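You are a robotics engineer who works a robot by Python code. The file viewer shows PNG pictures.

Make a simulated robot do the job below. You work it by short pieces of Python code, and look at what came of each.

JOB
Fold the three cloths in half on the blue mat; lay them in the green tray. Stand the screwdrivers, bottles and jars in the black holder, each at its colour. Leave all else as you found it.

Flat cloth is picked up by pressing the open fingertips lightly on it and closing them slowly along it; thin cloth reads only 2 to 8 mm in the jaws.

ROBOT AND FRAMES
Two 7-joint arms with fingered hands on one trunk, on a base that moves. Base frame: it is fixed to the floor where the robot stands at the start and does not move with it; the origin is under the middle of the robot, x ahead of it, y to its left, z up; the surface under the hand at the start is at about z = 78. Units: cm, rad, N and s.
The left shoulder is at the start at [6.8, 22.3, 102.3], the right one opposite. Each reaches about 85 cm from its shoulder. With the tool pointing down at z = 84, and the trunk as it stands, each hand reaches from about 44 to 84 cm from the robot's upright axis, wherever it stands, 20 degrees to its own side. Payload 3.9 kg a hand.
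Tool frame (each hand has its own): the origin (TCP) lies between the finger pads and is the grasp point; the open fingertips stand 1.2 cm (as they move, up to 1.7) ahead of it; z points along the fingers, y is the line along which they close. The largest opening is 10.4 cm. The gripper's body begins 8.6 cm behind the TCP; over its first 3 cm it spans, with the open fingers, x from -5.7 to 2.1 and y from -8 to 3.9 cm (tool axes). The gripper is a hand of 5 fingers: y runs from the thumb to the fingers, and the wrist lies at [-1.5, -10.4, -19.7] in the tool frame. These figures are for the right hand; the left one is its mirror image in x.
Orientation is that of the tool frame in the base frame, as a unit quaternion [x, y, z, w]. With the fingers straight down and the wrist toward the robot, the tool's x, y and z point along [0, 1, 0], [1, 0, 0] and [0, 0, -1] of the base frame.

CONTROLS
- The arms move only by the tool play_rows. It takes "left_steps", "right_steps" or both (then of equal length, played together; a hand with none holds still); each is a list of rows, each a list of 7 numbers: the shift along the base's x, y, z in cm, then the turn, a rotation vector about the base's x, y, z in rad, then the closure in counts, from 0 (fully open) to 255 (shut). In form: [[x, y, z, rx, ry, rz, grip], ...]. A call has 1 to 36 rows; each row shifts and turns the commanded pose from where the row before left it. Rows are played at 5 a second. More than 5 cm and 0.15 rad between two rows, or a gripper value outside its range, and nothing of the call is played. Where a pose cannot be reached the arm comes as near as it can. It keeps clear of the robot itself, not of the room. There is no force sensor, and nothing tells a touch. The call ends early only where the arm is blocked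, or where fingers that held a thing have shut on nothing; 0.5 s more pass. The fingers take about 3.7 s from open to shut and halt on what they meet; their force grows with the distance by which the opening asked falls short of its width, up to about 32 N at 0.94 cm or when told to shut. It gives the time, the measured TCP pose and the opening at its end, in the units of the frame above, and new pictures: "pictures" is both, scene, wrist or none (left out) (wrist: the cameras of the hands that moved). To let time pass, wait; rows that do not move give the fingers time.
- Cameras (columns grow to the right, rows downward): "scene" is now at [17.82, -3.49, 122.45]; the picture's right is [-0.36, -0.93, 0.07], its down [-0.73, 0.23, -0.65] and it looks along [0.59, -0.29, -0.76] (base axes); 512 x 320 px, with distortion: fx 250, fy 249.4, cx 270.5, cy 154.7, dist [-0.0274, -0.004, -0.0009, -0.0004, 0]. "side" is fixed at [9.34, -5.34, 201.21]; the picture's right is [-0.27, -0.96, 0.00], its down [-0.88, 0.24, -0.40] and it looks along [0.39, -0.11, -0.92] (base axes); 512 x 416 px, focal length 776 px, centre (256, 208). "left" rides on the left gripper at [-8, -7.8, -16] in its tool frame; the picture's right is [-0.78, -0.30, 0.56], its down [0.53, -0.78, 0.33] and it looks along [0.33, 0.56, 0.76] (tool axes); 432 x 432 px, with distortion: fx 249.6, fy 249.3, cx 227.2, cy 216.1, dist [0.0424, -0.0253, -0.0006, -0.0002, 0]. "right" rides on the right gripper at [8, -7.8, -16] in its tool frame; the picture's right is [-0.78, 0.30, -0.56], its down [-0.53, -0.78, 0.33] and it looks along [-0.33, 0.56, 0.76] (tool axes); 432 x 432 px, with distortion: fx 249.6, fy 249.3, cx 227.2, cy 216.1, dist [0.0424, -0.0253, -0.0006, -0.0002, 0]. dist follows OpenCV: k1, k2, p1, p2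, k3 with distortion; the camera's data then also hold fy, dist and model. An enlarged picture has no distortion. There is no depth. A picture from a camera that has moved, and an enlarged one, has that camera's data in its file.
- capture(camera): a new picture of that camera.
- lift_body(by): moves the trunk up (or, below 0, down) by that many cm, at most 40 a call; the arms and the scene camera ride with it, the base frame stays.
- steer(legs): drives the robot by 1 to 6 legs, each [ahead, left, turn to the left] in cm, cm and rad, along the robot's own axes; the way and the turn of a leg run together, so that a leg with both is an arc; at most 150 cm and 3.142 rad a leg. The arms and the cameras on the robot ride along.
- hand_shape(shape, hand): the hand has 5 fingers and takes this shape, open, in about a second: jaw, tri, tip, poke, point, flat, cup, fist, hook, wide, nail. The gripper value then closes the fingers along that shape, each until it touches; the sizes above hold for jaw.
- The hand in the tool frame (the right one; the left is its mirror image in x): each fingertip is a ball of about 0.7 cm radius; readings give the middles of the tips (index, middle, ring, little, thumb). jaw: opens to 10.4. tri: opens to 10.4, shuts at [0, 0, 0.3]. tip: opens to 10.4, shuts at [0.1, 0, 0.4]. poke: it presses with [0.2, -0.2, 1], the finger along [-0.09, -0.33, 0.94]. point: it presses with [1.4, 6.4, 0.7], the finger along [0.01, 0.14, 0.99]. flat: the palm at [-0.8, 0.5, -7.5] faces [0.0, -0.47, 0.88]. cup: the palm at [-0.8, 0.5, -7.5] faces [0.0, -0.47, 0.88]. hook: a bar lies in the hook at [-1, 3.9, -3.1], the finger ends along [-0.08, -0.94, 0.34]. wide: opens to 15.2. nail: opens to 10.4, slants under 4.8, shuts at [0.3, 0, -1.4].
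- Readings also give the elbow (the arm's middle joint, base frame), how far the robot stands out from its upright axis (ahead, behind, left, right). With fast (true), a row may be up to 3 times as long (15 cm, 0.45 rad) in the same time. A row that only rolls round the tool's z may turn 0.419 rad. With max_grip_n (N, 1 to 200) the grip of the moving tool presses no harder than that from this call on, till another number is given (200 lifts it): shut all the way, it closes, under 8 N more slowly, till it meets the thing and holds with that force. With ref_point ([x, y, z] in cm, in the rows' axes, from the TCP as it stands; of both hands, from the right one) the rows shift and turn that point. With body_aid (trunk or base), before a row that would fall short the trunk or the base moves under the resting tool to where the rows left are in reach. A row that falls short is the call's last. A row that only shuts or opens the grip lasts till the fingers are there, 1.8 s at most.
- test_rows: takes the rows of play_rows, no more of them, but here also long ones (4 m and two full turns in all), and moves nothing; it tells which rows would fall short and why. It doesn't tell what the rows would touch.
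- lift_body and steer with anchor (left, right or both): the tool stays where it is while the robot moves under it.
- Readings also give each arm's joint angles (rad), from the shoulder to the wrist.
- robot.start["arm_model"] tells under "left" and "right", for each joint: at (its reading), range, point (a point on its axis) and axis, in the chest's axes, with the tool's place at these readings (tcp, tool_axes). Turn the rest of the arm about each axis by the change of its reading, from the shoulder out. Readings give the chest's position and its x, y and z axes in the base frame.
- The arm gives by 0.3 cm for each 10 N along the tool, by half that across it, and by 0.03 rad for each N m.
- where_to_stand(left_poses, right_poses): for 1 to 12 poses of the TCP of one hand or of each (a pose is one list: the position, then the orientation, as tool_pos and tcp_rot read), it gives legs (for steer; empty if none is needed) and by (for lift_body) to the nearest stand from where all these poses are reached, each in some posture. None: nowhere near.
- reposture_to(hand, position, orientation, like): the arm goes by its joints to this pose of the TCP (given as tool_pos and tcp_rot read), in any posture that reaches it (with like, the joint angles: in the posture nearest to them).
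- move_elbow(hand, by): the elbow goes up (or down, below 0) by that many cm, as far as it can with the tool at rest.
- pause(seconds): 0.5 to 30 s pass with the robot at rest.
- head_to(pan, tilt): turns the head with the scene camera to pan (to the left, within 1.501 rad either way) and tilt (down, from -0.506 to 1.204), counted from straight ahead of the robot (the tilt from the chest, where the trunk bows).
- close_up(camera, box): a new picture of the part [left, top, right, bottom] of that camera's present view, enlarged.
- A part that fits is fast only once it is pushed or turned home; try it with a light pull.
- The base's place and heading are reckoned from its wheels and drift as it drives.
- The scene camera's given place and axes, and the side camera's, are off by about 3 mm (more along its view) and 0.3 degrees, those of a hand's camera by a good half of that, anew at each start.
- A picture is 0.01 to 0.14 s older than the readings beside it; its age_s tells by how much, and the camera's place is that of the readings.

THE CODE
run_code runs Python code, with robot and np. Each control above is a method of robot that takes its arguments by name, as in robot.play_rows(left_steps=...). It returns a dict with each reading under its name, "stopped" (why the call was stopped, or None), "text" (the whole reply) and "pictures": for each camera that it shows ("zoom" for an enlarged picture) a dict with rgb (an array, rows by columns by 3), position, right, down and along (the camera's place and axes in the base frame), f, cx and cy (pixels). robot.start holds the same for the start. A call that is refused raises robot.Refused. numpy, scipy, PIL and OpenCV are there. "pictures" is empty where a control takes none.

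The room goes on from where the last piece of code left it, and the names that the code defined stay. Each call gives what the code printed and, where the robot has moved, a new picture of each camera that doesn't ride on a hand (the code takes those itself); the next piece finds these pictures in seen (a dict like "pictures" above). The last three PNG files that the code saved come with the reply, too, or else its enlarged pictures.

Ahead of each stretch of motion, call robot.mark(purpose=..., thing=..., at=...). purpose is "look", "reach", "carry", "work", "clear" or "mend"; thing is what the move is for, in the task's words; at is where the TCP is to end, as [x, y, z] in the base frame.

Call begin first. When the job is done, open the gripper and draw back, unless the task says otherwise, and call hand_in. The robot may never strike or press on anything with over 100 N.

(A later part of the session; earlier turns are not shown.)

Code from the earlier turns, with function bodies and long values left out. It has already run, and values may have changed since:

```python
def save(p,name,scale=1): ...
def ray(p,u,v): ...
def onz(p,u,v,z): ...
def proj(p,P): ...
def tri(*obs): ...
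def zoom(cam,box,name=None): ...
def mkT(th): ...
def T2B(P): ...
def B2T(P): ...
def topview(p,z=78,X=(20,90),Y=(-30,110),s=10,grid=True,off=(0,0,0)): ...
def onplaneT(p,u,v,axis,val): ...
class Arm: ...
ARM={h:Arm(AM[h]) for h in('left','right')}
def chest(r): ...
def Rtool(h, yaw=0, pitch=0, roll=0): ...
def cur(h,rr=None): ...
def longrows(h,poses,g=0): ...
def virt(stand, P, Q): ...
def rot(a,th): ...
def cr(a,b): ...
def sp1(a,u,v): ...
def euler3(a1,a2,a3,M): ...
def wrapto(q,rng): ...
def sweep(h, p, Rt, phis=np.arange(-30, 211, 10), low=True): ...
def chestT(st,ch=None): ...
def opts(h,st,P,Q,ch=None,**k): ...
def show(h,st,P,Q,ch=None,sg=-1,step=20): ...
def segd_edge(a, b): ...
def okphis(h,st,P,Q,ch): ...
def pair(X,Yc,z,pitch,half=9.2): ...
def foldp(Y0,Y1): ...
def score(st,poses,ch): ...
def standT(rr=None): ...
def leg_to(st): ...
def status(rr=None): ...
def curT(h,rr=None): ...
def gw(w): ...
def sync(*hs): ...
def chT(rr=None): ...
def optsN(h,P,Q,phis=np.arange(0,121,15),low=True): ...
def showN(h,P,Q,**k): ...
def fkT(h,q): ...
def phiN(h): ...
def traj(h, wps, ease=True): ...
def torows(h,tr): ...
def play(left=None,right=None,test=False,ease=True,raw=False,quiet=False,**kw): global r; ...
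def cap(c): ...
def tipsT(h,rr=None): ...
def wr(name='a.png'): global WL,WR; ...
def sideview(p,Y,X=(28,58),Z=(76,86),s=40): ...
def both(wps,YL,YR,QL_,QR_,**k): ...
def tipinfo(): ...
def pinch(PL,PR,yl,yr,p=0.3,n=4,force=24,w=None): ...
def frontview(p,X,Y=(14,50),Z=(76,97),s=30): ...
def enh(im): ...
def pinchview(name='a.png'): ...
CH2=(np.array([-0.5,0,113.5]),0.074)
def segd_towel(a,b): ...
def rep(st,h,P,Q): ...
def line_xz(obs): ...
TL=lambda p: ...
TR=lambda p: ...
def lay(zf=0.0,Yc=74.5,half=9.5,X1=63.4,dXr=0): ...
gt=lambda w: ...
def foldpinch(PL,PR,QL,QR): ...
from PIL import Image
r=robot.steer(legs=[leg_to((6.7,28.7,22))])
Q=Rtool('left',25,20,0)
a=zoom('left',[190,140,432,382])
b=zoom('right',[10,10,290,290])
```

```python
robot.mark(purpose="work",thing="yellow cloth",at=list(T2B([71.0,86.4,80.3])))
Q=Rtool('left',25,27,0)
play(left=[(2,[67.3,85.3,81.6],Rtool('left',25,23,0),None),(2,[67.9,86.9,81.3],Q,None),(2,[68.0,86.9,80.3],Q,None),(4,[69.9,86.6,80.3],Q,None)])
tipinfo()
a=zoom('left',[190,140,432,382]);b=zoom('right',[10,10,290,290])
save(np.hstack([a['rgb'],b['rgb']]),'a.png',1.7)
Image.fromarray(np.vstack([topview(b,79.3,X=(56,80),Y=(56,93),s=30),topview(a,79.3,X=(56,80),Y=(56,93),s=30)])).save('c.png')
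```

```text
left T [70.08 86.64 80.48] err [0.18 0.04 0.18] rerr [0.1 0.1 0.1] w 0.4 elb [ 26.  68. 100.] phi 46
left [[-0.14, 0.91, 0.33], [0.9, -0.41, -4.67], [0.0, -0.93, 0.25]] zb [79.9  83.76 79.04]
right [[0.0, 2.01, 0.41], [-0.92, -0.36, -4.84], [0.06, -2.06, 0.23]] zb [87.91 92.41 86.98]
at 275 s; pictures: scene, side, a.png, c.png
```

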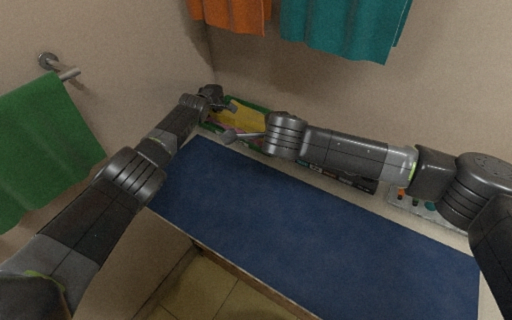

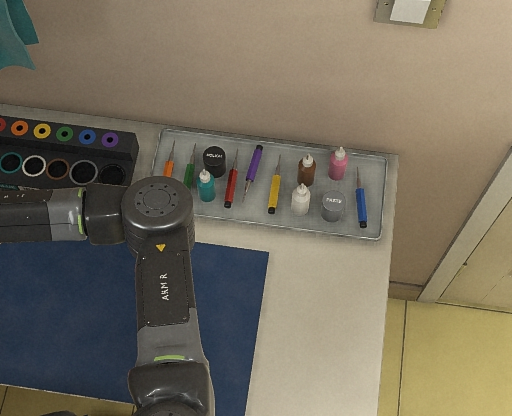

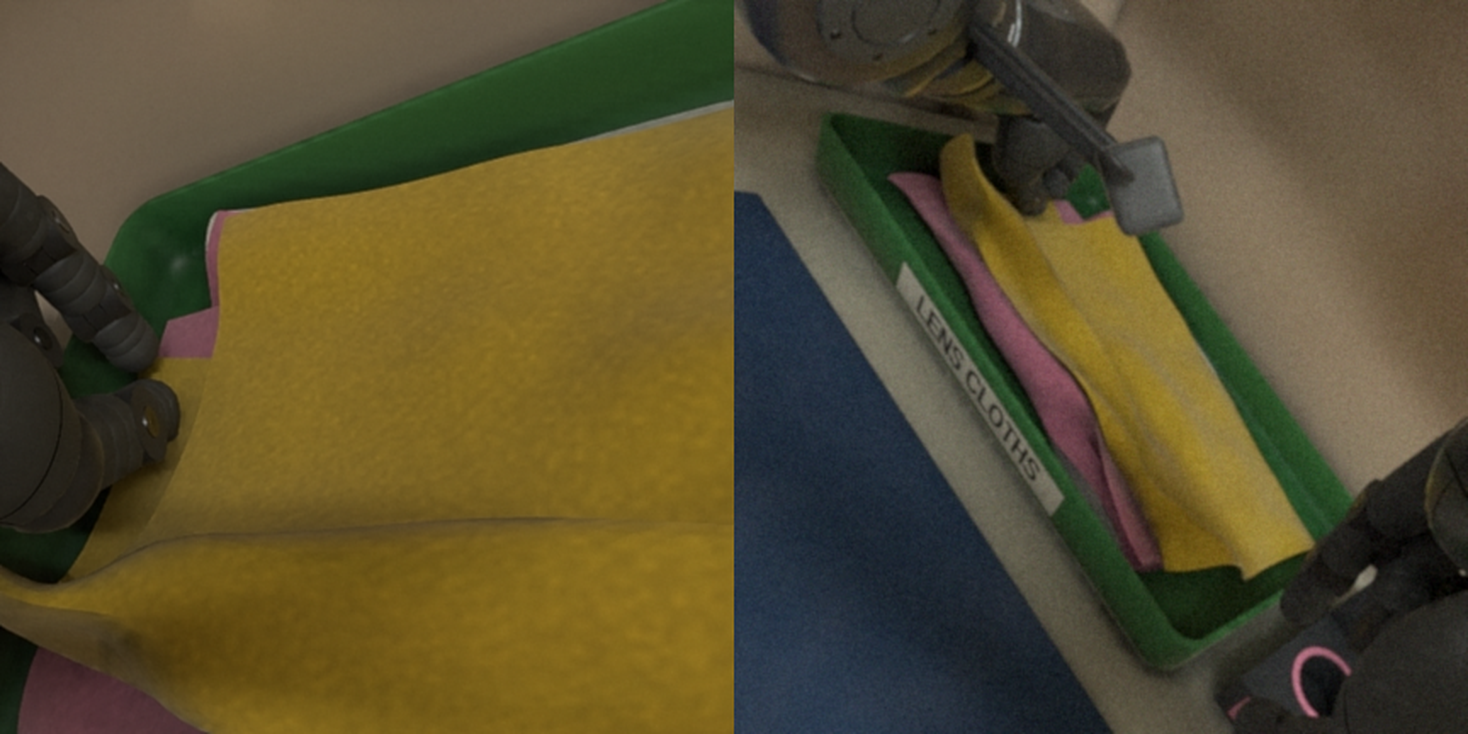

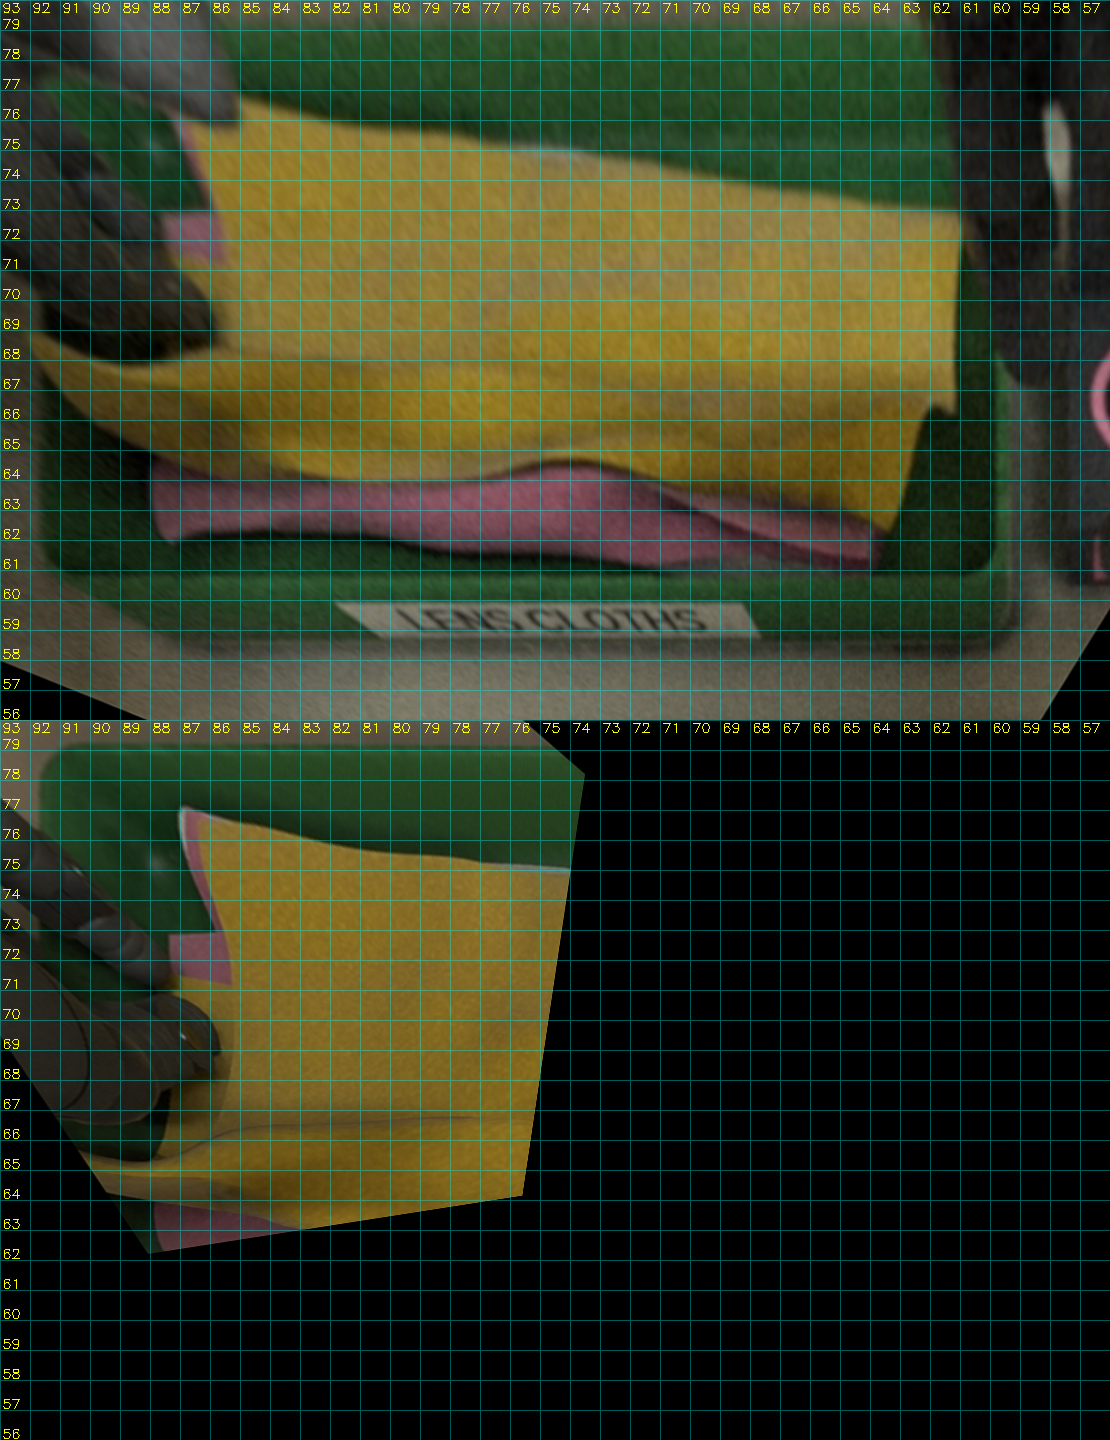

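```python
robot.mark(purpose="work",thing="yellow cloth",at=list(T2B([69.2,84.2,80.55])))
Q=Rtool('left',25,30,0)
play(left=[(2,[70.6,85.8,81.8],Q,None),(3,[72.9,82.9,81.6],Q,None),(2,[73.0,82.8,80.55],Q,None),(5,[70.6,83.7,80.55],Q,None)])
tipinfo()
a=zoom('left',[190,140,432,382]);b=zoom('right',[10,10,290,290])
save(np.hstack([a['rgb'],b['rgb']]),'a.png',1.7)
Image.fromarray(np.vstack([topview(b,79.3,X=(56,80),Y=(56,93),s=30),topview(a,79.3,X=(56,80),Y=(56,93),s=30)])).save('c.png')
```

```text
left T [70.7  83.7  80.62] err [0.1  0.   0.07] rerr [-0.2  0.  -0. ] w 0.46 elb [24. 68. 97.] phi 42
left [[-0.14, 0.91, 0.33], [0.9, -0.41, -4.67], [0.04, -0.97, 0.35]] zb [80.09 83.76 79.03]
right [[0.0, 2.01, 0.41], [-0.92, -0.36, -4.84], [0.06, -2.06, 0.23]] zb [87.89 92.39 86.96]
at 278 s; pictures: scene, side, a.png, c.png
```

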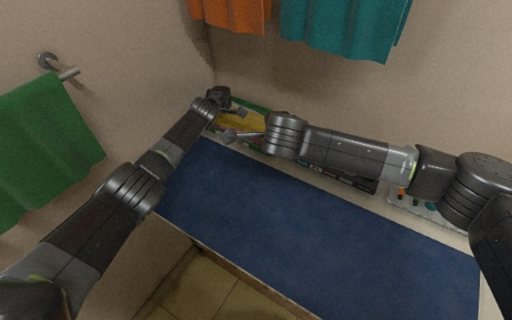

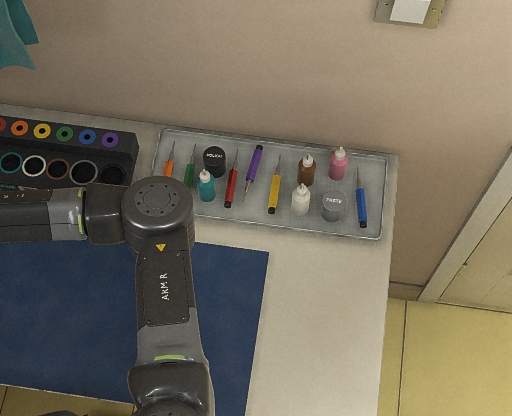

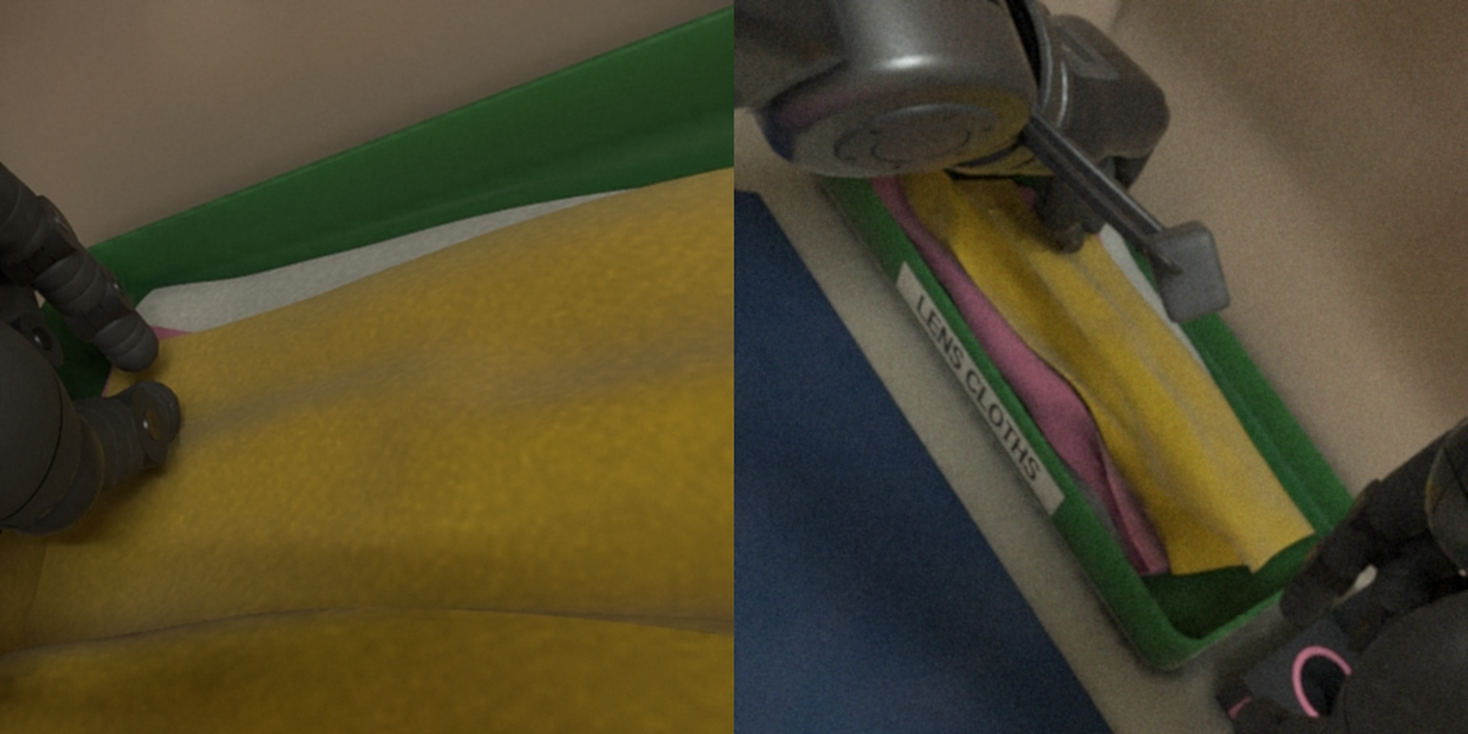

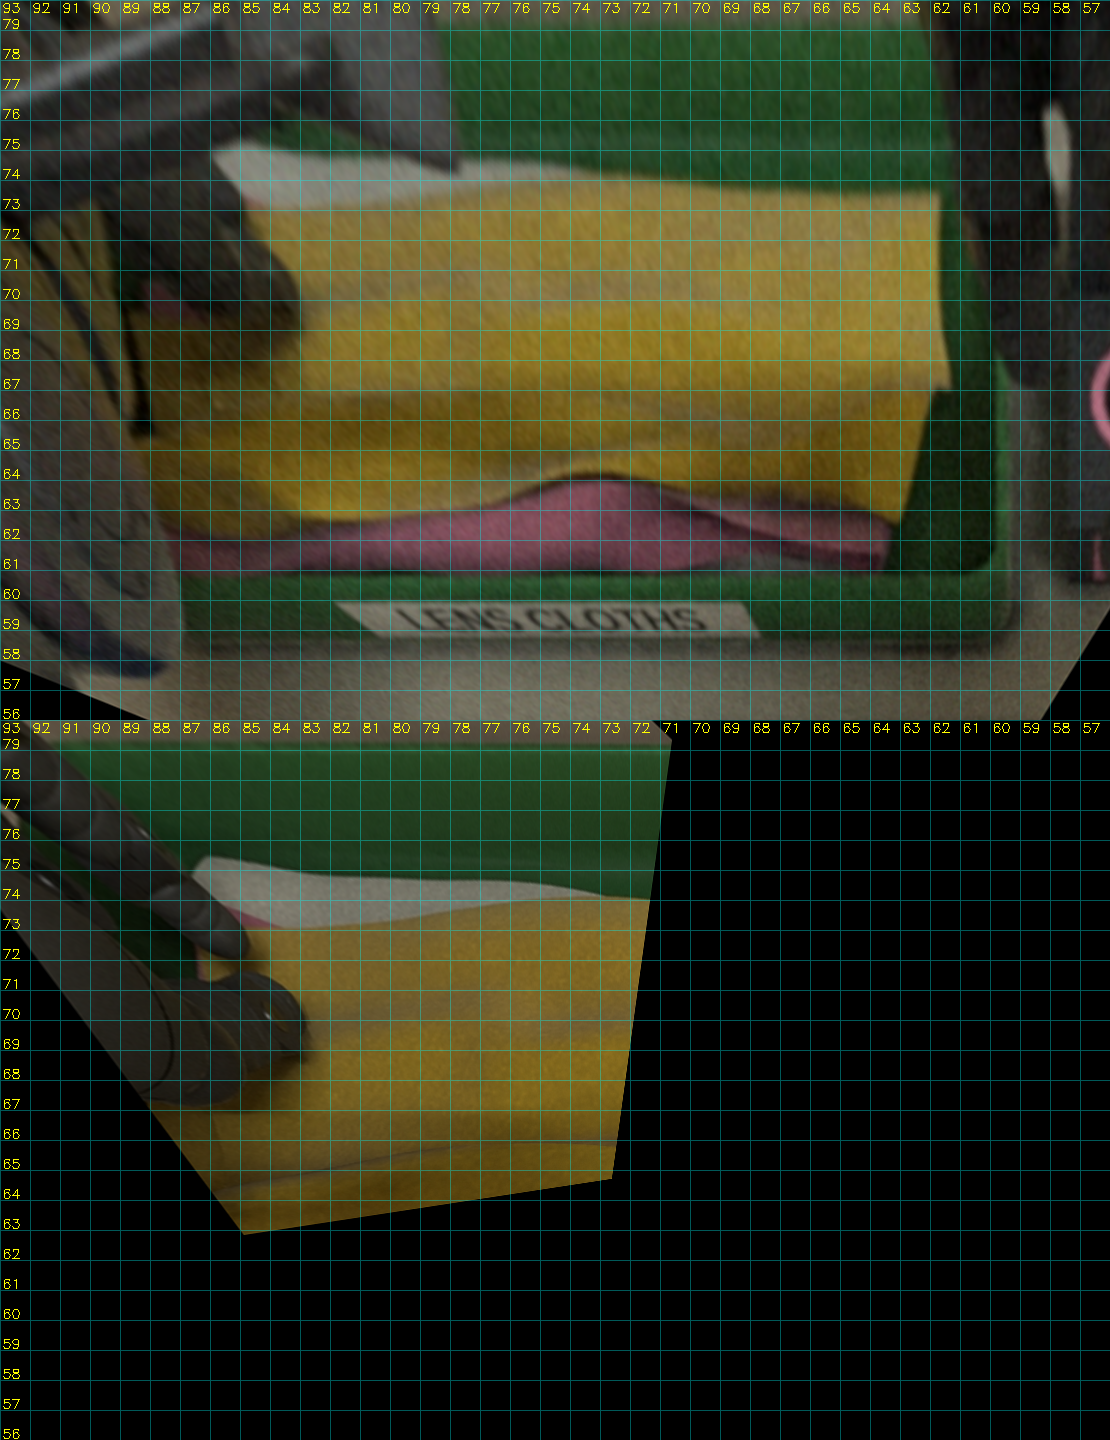

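```python
play(left=[(1,[70.6,83.7,80.66],Q,None),(4,[68.9,84.3,80.7],Q,None)])
tipinfo()
a=zoom('left',[190,140,432,382]);b=zoom('right',[10,10,290,290])
save(np.hstack([a['rgb'],b['rgb']]),'a.png',1.7)
Image.fromarray(np.vstack([topview(b,79.3,X=(56,80),Y=(56,93),s=30),topview(a,79.3,X=(56,80),Y=(56,93),s=30)])).save('c.png')
```

```text
left T [68.94 84.31 80.78] err [0.04 0.01 0.08] rerr [-0.2  0.  -0. ] w 0.46 elb [22. 70. 96.] phi 44
left [[-0.14, 0.91, 0.33], [0.9, -0.41, -4.67], [0.04, -0.97, 0.35]] zb [80.25 83.92 79.19]
right [[0.0, 2.01, 0.41], [-0.92, -0.36, -4.84], [0.06, -2.06, 0.23]] zb [87.91 92.41 86.98]
at 279 s; pictures: scene, side, a.png, c.png
```

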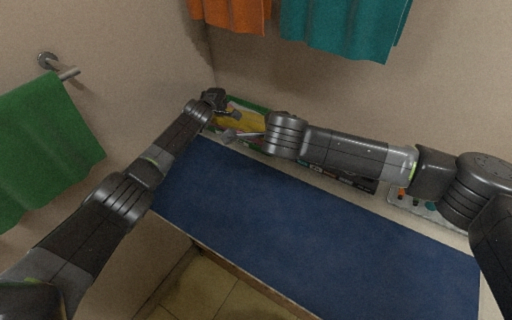

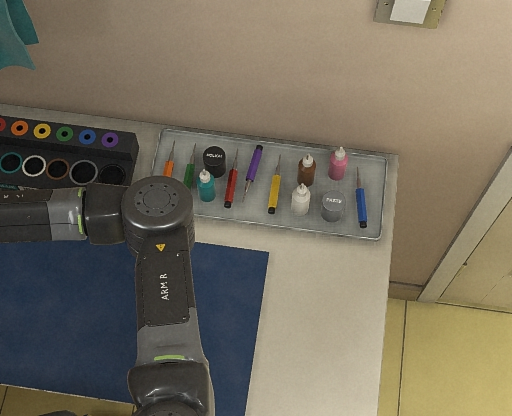

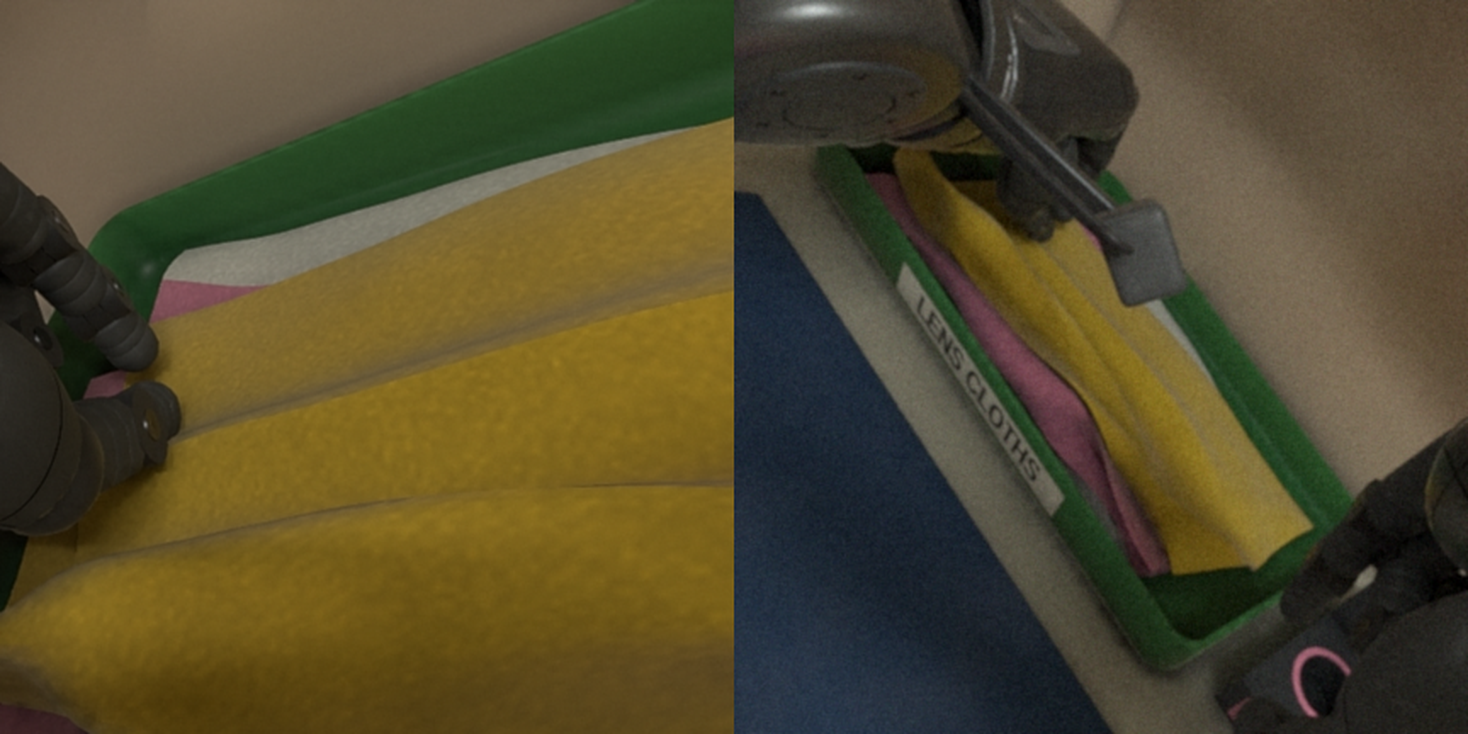

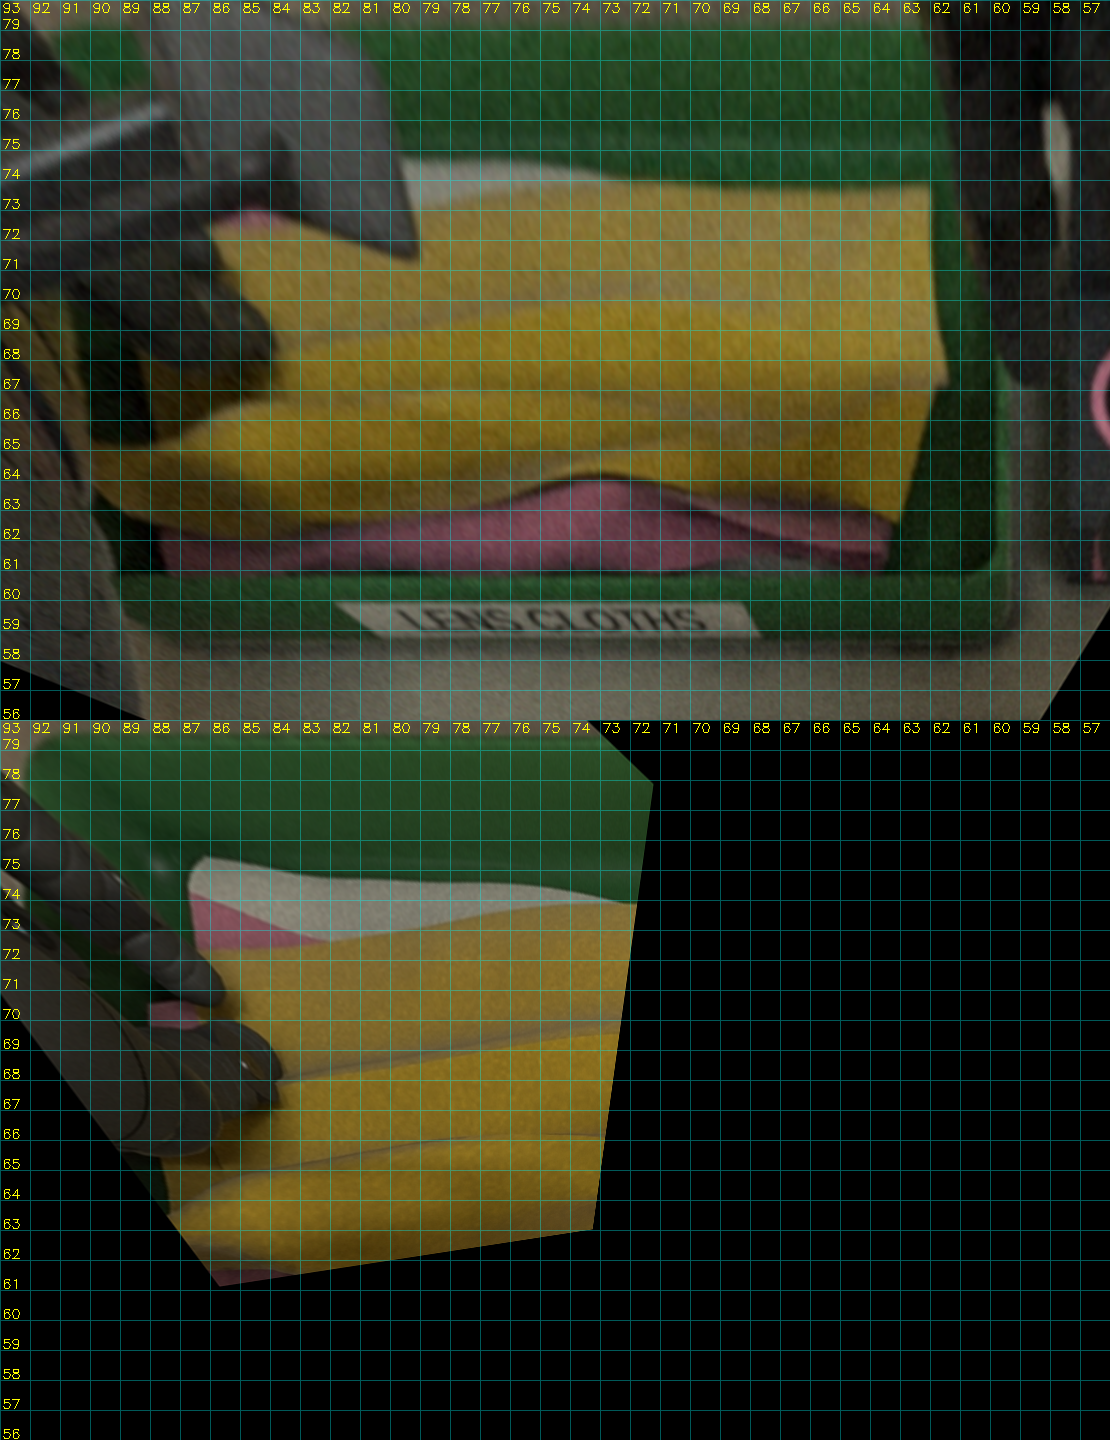

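```python
robot.mark(purpose="work",thing="yellow cloth",at=list(T2B([63.4,84.6,81.9])))
play(left=[(3,[67.2,84.6,80.8],Rtool('left',25,26,0),None),(3,[65.2,84.7,81.2],Rtool('left',24,22,0),None),(3,[63.4,84.6,81.9],Rtool('left',22,18,0),None)])
b=zoom('right',[10,10,290,290],'b.png')
robot.mark(purpose="clear",thing="yellow cloth",at=list(T2B([60,82,89])))
play(left=[(3,[63.0,84.3,85.5],Rtool('left',21,16,0),None),(4,[60,82,89],TL(14),None)])
a=zoom('left',[190,140,432,382]);b=zoom('right',[10,10,290,290])
save(np.hstack([a['rgb'],b['rgb']]),'a.png',1.7)
Image.fromarray(np.vstack([topview(b,79.3,X=(56,80),Y=(56,93),s=30),topview(a,79.3,X=(56,80),Y=(56,93),s=30)])).save('c.png')
```

```text
left T [63.47 84.62 81.89] err [ 0.07  0.02 -0.01] rerr [ 0.1 -0.2  0.2] w 0.46 elb [18. 74. 97.] phi 52
left T [60.09 81.99 89.01] err [ 0.09 -0.01  0.01] rerr [ 0.1 -0.2 -0.2] w 0.46 elb [16. 77. 99.] phi 54
at 284 s; pictures: scene, side, b.png, a.png, c.png
```

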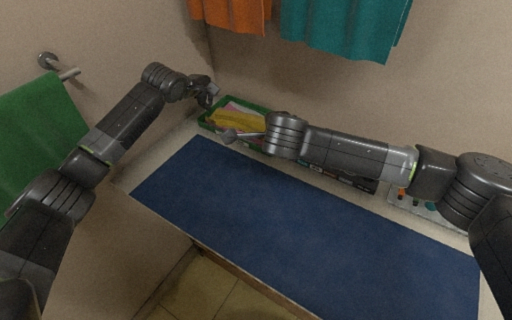

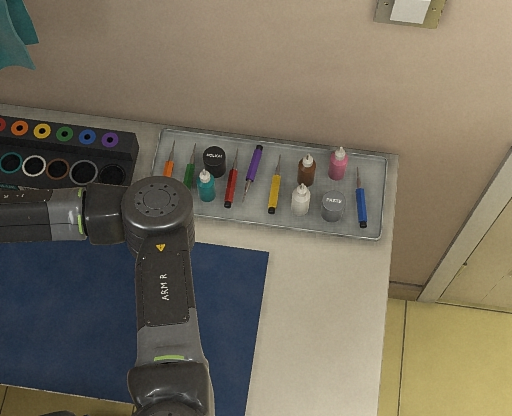

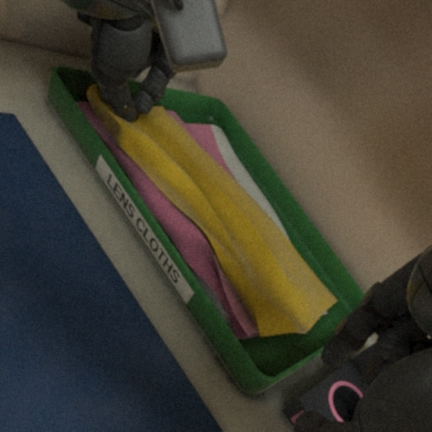

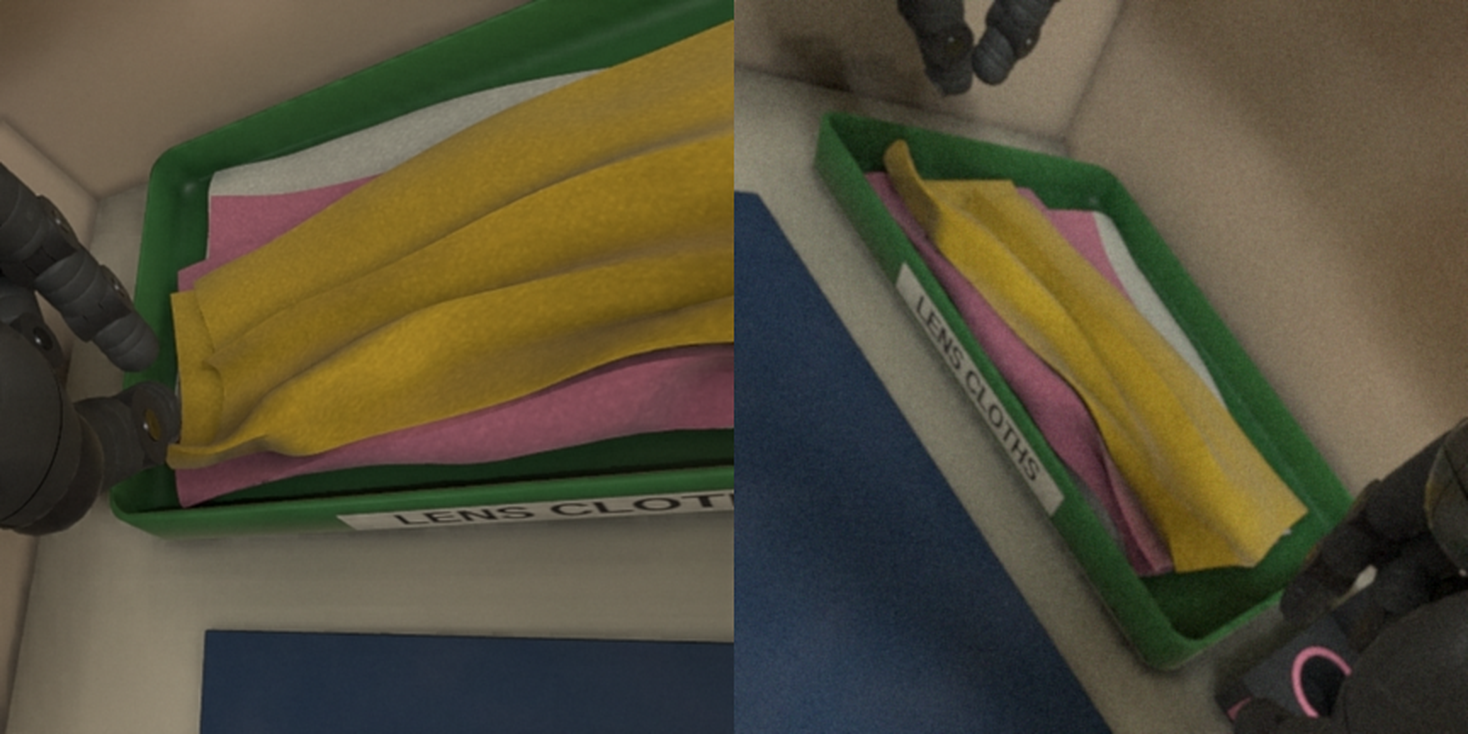

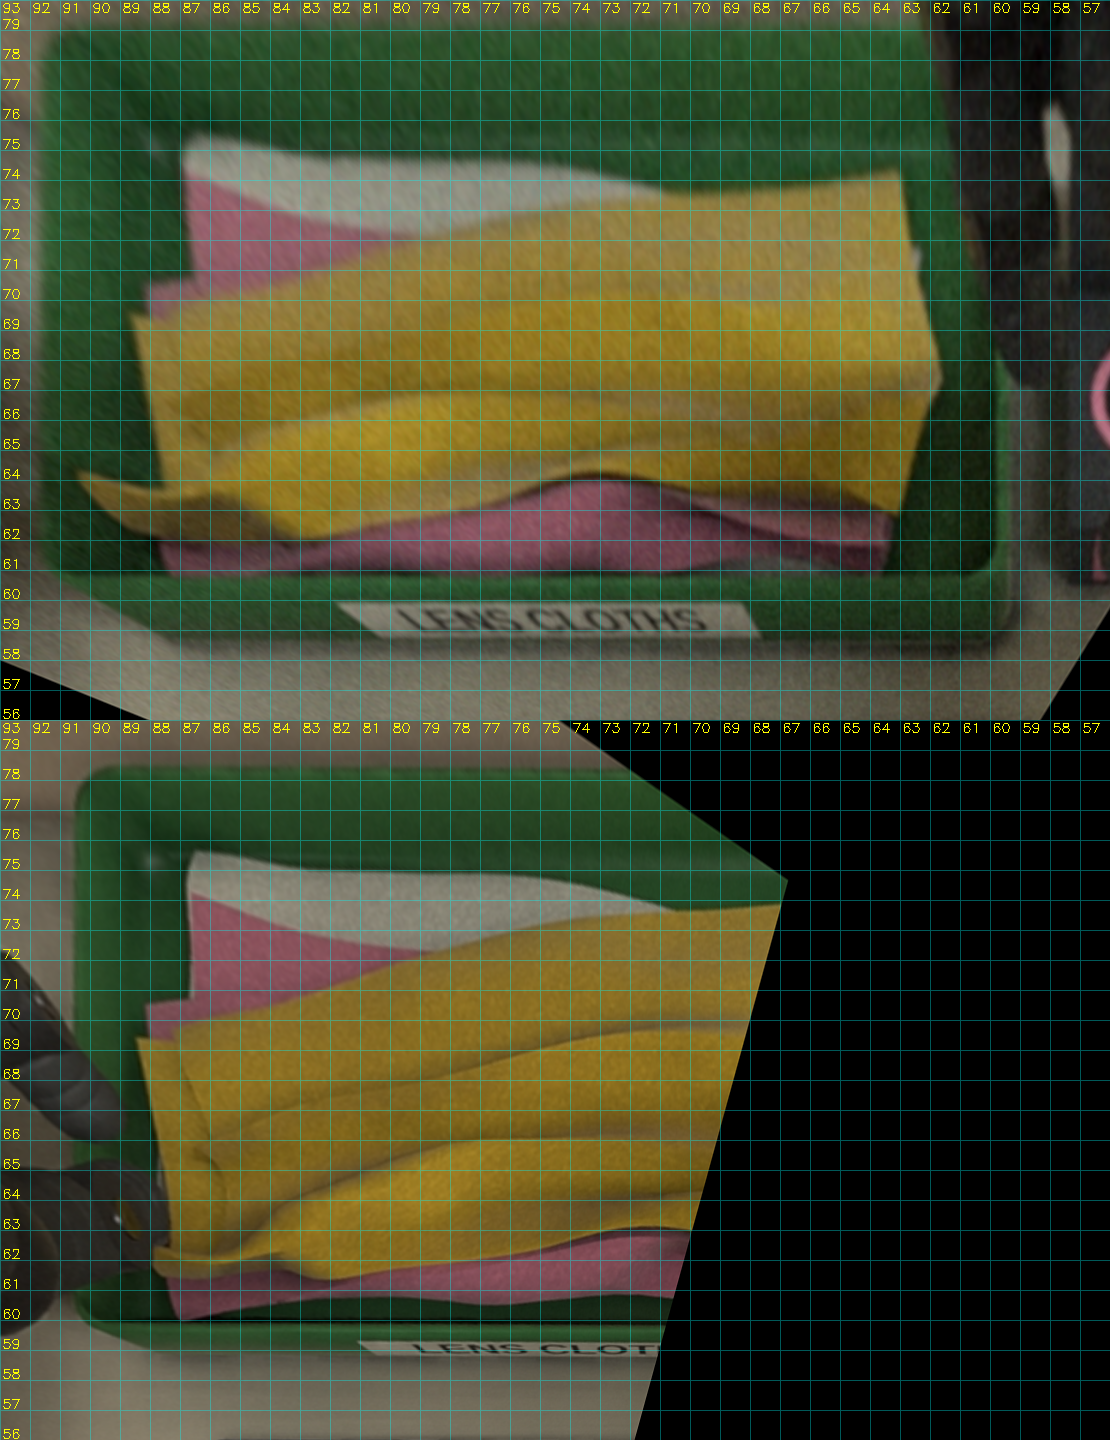

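```python
zr=zoom('right',[140,170,260,260],'a.png')
zl=zoom('left',[330,120,432,300],'b.png')
print(B2T(tri((a,170/1.7,448/1.7),(b,(898-734)/1.7,140/1.7))[0]))
print(B2T(tri((a,196/1.7,280/1.7),(b,(1013-734)/1.7,182/1.7))[0]))
```

```text
[60.65 85.22 82.83]
[68.04 86.09 80.97]
at 284 s; pictures: a.png, b.png
```

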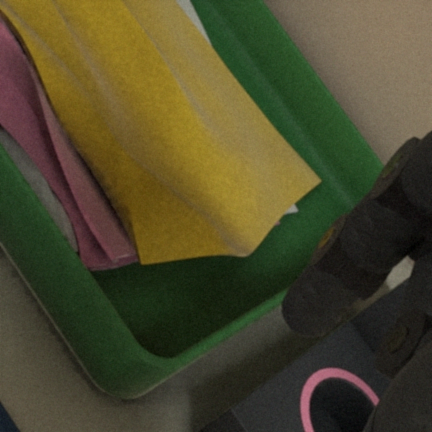

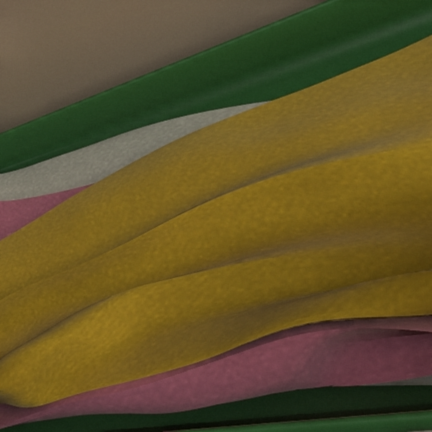

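```python
robot.mark(purpose="work",thing="yellow cloth",at=list(T2B([69.6,83.4,80.8])))
Q=Rtool('left',25,22,0)
play(left=[(4,[65.8,83.4,84.0],Q,None),(3,[66.2,83.4,80.85],Q,None),(5,[68.9,83.4,80.8],Rtool('left',25,24,0),None),(3,[69.2,83.2,84.0],Rtool('left',25,24,0),None),(5,[60,81,89.5],TL(14),None)])
a=zoom('left',[190,140,432,382]);b=zoom('right',[10,10,290,290])
save(np.hstack([a['rgb'],b['rgb']]),'a.png',1.7)
Image.fromarray(np.vstack([topview(b,79.5,X=(56,80),Y=(56,93),s=30),topview(a,79.5,X=(56,80),Y=(56,93),s=30)])).save('c.png')
```

```text
left T [60.04 81.02 89.61] err [0.04 0.02 0.11] rerr [0.2 0.  0. ] w 0.46 elb [16. 76. 99.] phi 54
at 288 s; pictures: scene, side, a.png, c.png
```

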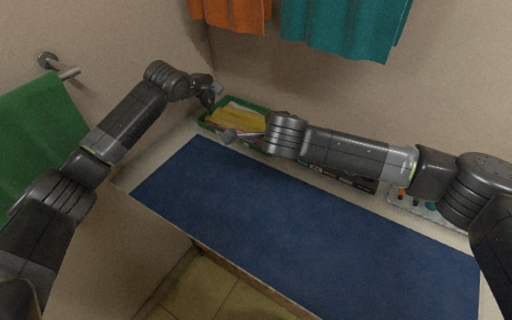

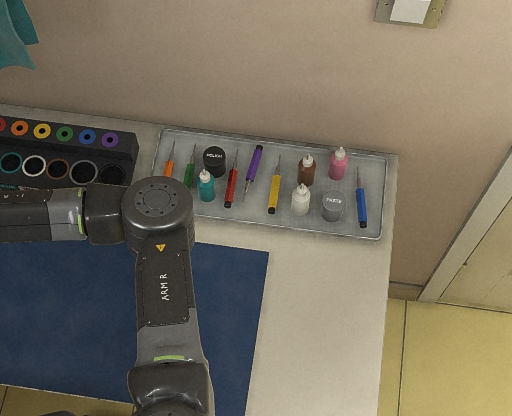

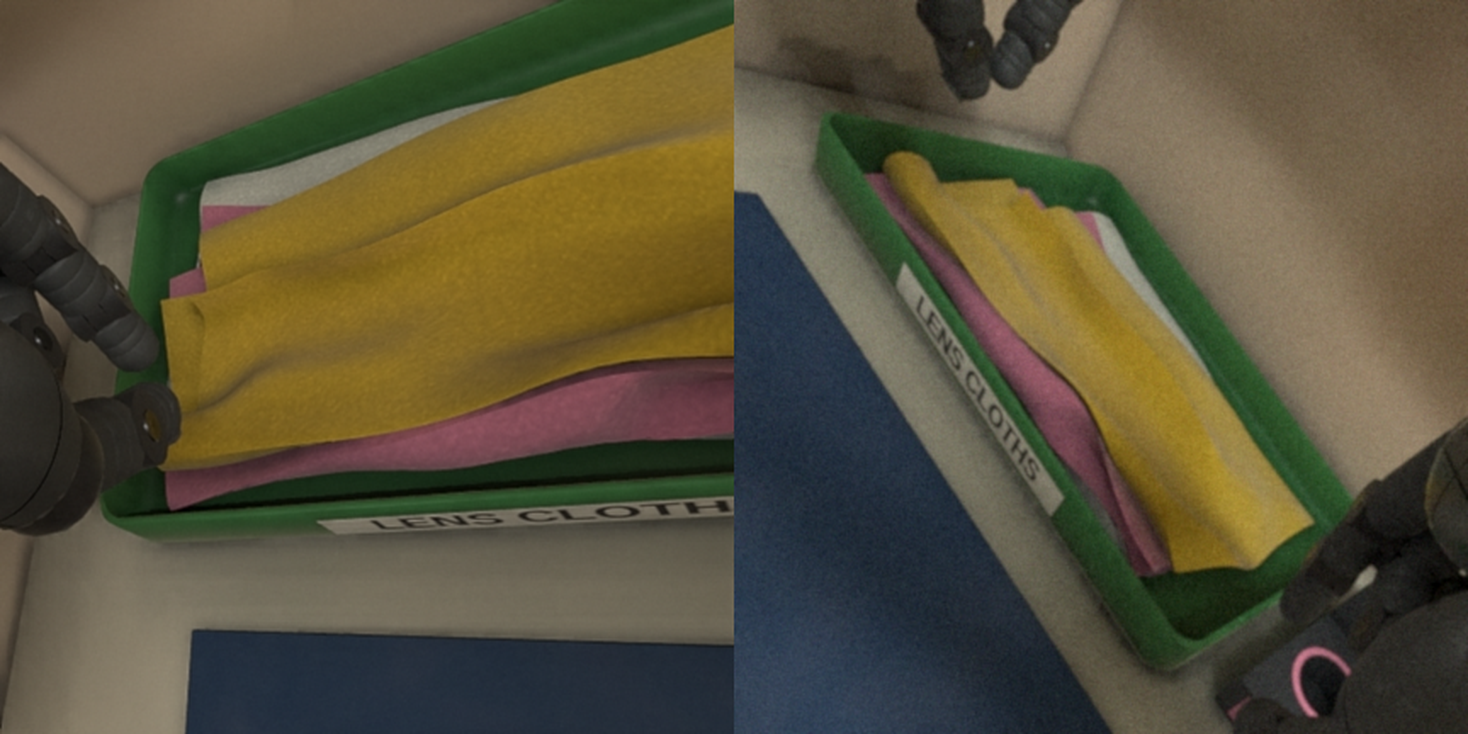

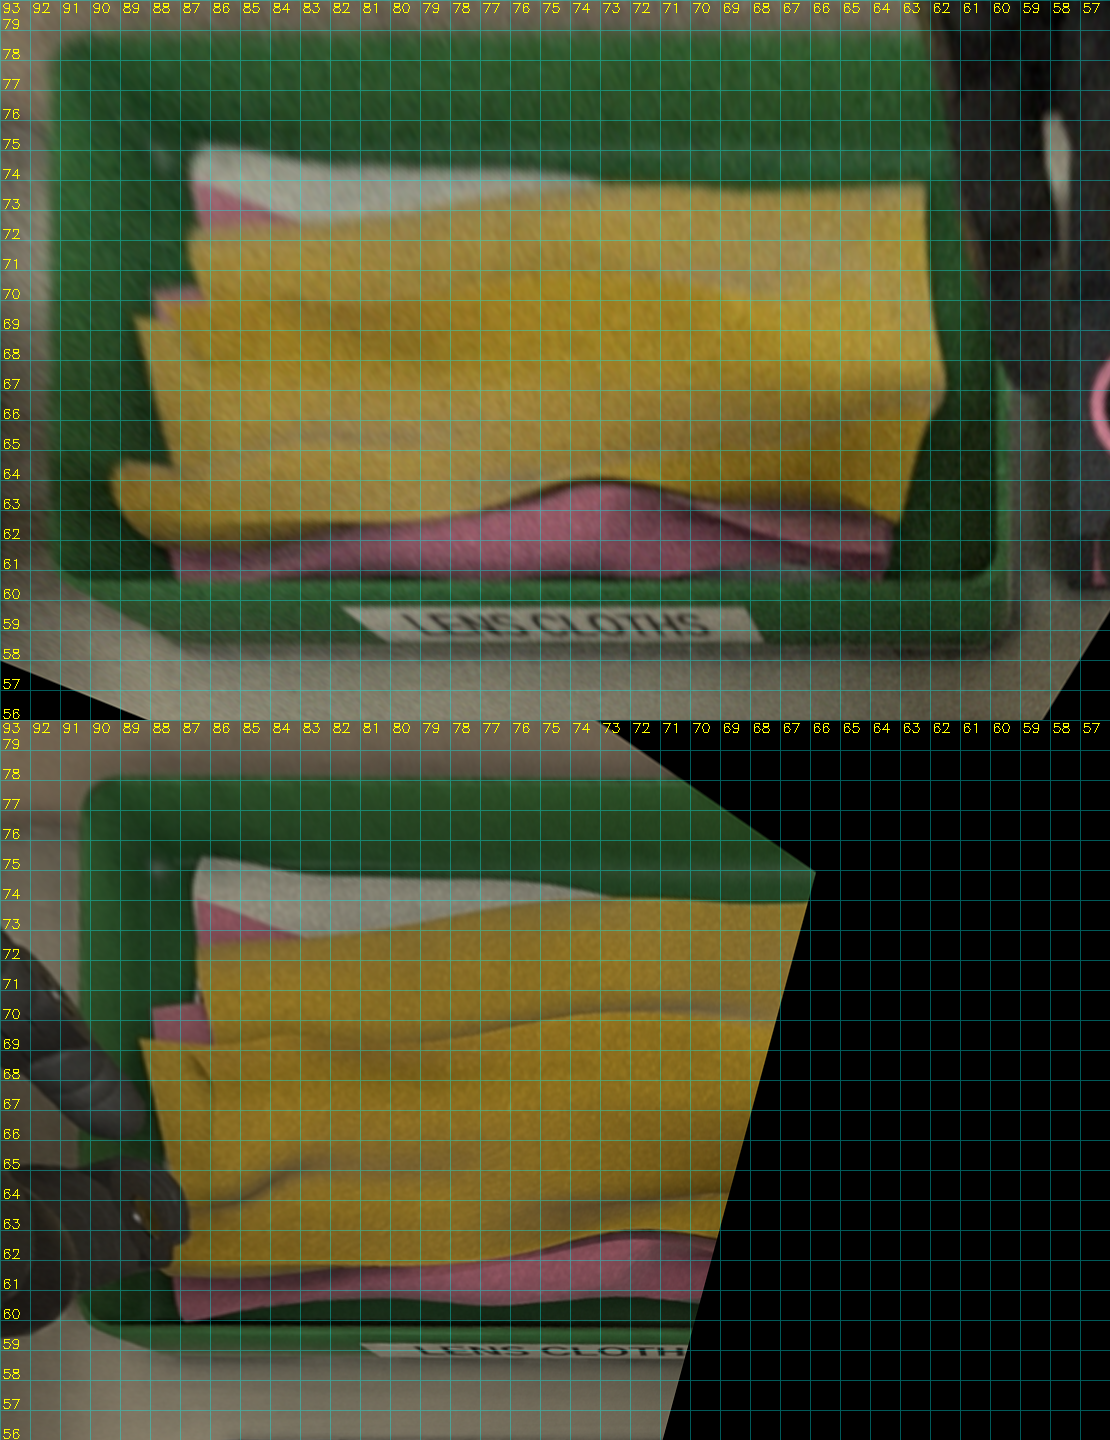

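```python
print(ARM['right'].rng.round(2), r['trunk travel left (down, up)'])
def best(st,h,P,Q,ch=None):
    o=[x for x in opts(h,st,P,Q,ch or CH2,phis=np.arange(10,131,10))]
    if not o: return '   --      '
    x=max(o,key=lambda x:x[2]); ok=[y[0] for y in o if y[2]>0.08]
    return '%.2f %3d-%3d'%(x[2],min(ok) if ok else 0,max(ok) if ok else 0)+('*' if x[1][5]>0 else ' ')
poses={'botpink':([73,-6.7,83],Rtool('right',0,10,0)),'botteal':([66,15.3,83],Rtool('right',10,10,0)),
 'hpink':([65.5,54.5,83],Rtool('right',25,10,0)),'hpinkup':([65.5,54.5,90],Rtool('right',25,10,0)),'hblack':([65.5,32.3,83],Rtool('right',15,10,0)),
 'sdO':([68,23,79.5],Rtool('right',90,0,-45)),'sdY':([68,3.7,79.5],Rtool('right',90,0,-45)),'sdB':([68,-11.5,79.5],Rtool('right',100,0,-45)),
 'sdY30':([68,3.7,79.5],Rtool('right',90,0,-30)),
 'hred':([71.5,53.3,90],Rtool('right',0,0,45)),'hred-30':([71.5,53.3,90],Rtool('right',-30,0,45)),'hpurp':([71.5,32.8,90],Rtool('right',-10,0,45)),'hpurpup':([71.5,32.8,97],Rtool('right',-10,0,45))}
sts=[(6.9,28.8,22),(6.9,28.8,0),(6.9,40,0),(6.9,20,10),(0,30,0),(6.9,10,25),(6.9,30,-15)]
print(' '*10+' '.join('%-13s'%str(s).replace(' ','') for s in sts))
for k,(P,Q) in poses.items(): print('%-9s'%k,'  '.join(best(s,'right',P,Q) for s in sts))
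```

```text
[[-1.15  2.97]
 [-0.4   2.57]
 [-2.57  2.57]
 [ 0.03  2.51]
 [-2.86  2.86]
 [-2.01  2.01]
 [-3.    3.  ]] [-24.9, 14.2]
          (6.9,28.8,22) (6.9,28.8,0)  (6.9,40,0)    (6.9,20,10)   (0,30,0)      (6.9,10,25)   (6.9,30,-15) 
botpink   0.90  10-100   1.22  10-130   0.98  10-130   0.95  10-120   0.77  10-130   0.70  10-110   0.85  10-130 
botteal   0.49  10-110   0.81  10-130   0.82  10-120   0.73  10-130   0.98  10-130   0.66  10-130   0.76  10-130 
hpink     0.58  10-130      --        0.40  20-130      --           --           --           --      
hpinkup   0.60  10-130   0.02   0-  0   0.42  20-130      --           --           --           --      
hblack    0.64  10-130   0.68  10-130   0.84  10-130   0.65  10-130   0.60  10-130   0.70  10-130   0.37  20-130 
sdO       0.68  10-120   0.98  10-130   1.02  10-130   0.93  10-130   0.86  10-130   0.86  10-130   0.64  10-130 
sdY       0.80  10-110   1.10  10-130   1.15  10-130*  0.85  10-120   0.98  10-130   0.64  10-120   0.94  10-130*
sdB       0.96  10-120*  0.81  10-130*     --        1.19  10-120*     --        0.83  10-110      --      
sdY30     0.92  10-110   1.20  10-130*  0.96  10-130*  0.99  10-120   0.71  10-130   0.75  10-120   0.80  10-130*
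hred      0.82  10-130   0.18  40-130   0.55  10-130   0.10  70-110      --           --           --      
hred-30   0.62  10-130   0.05   0-  0   0.45  10-130      --           --           --           --      
hpurp     0.74  10-120   0.80  10-130   1.05  10-130   0.82  10-130   0.66  10-130   0.89  10-130   0.43  10-130 
hpurpup   0.69  10-120   0.82  10-130   1.00  10-130   0.84  10-130   0.69  10-130   0.92  10-130   0.45  20-130
at 288 s; pictures: none, as the robot has not moved
```

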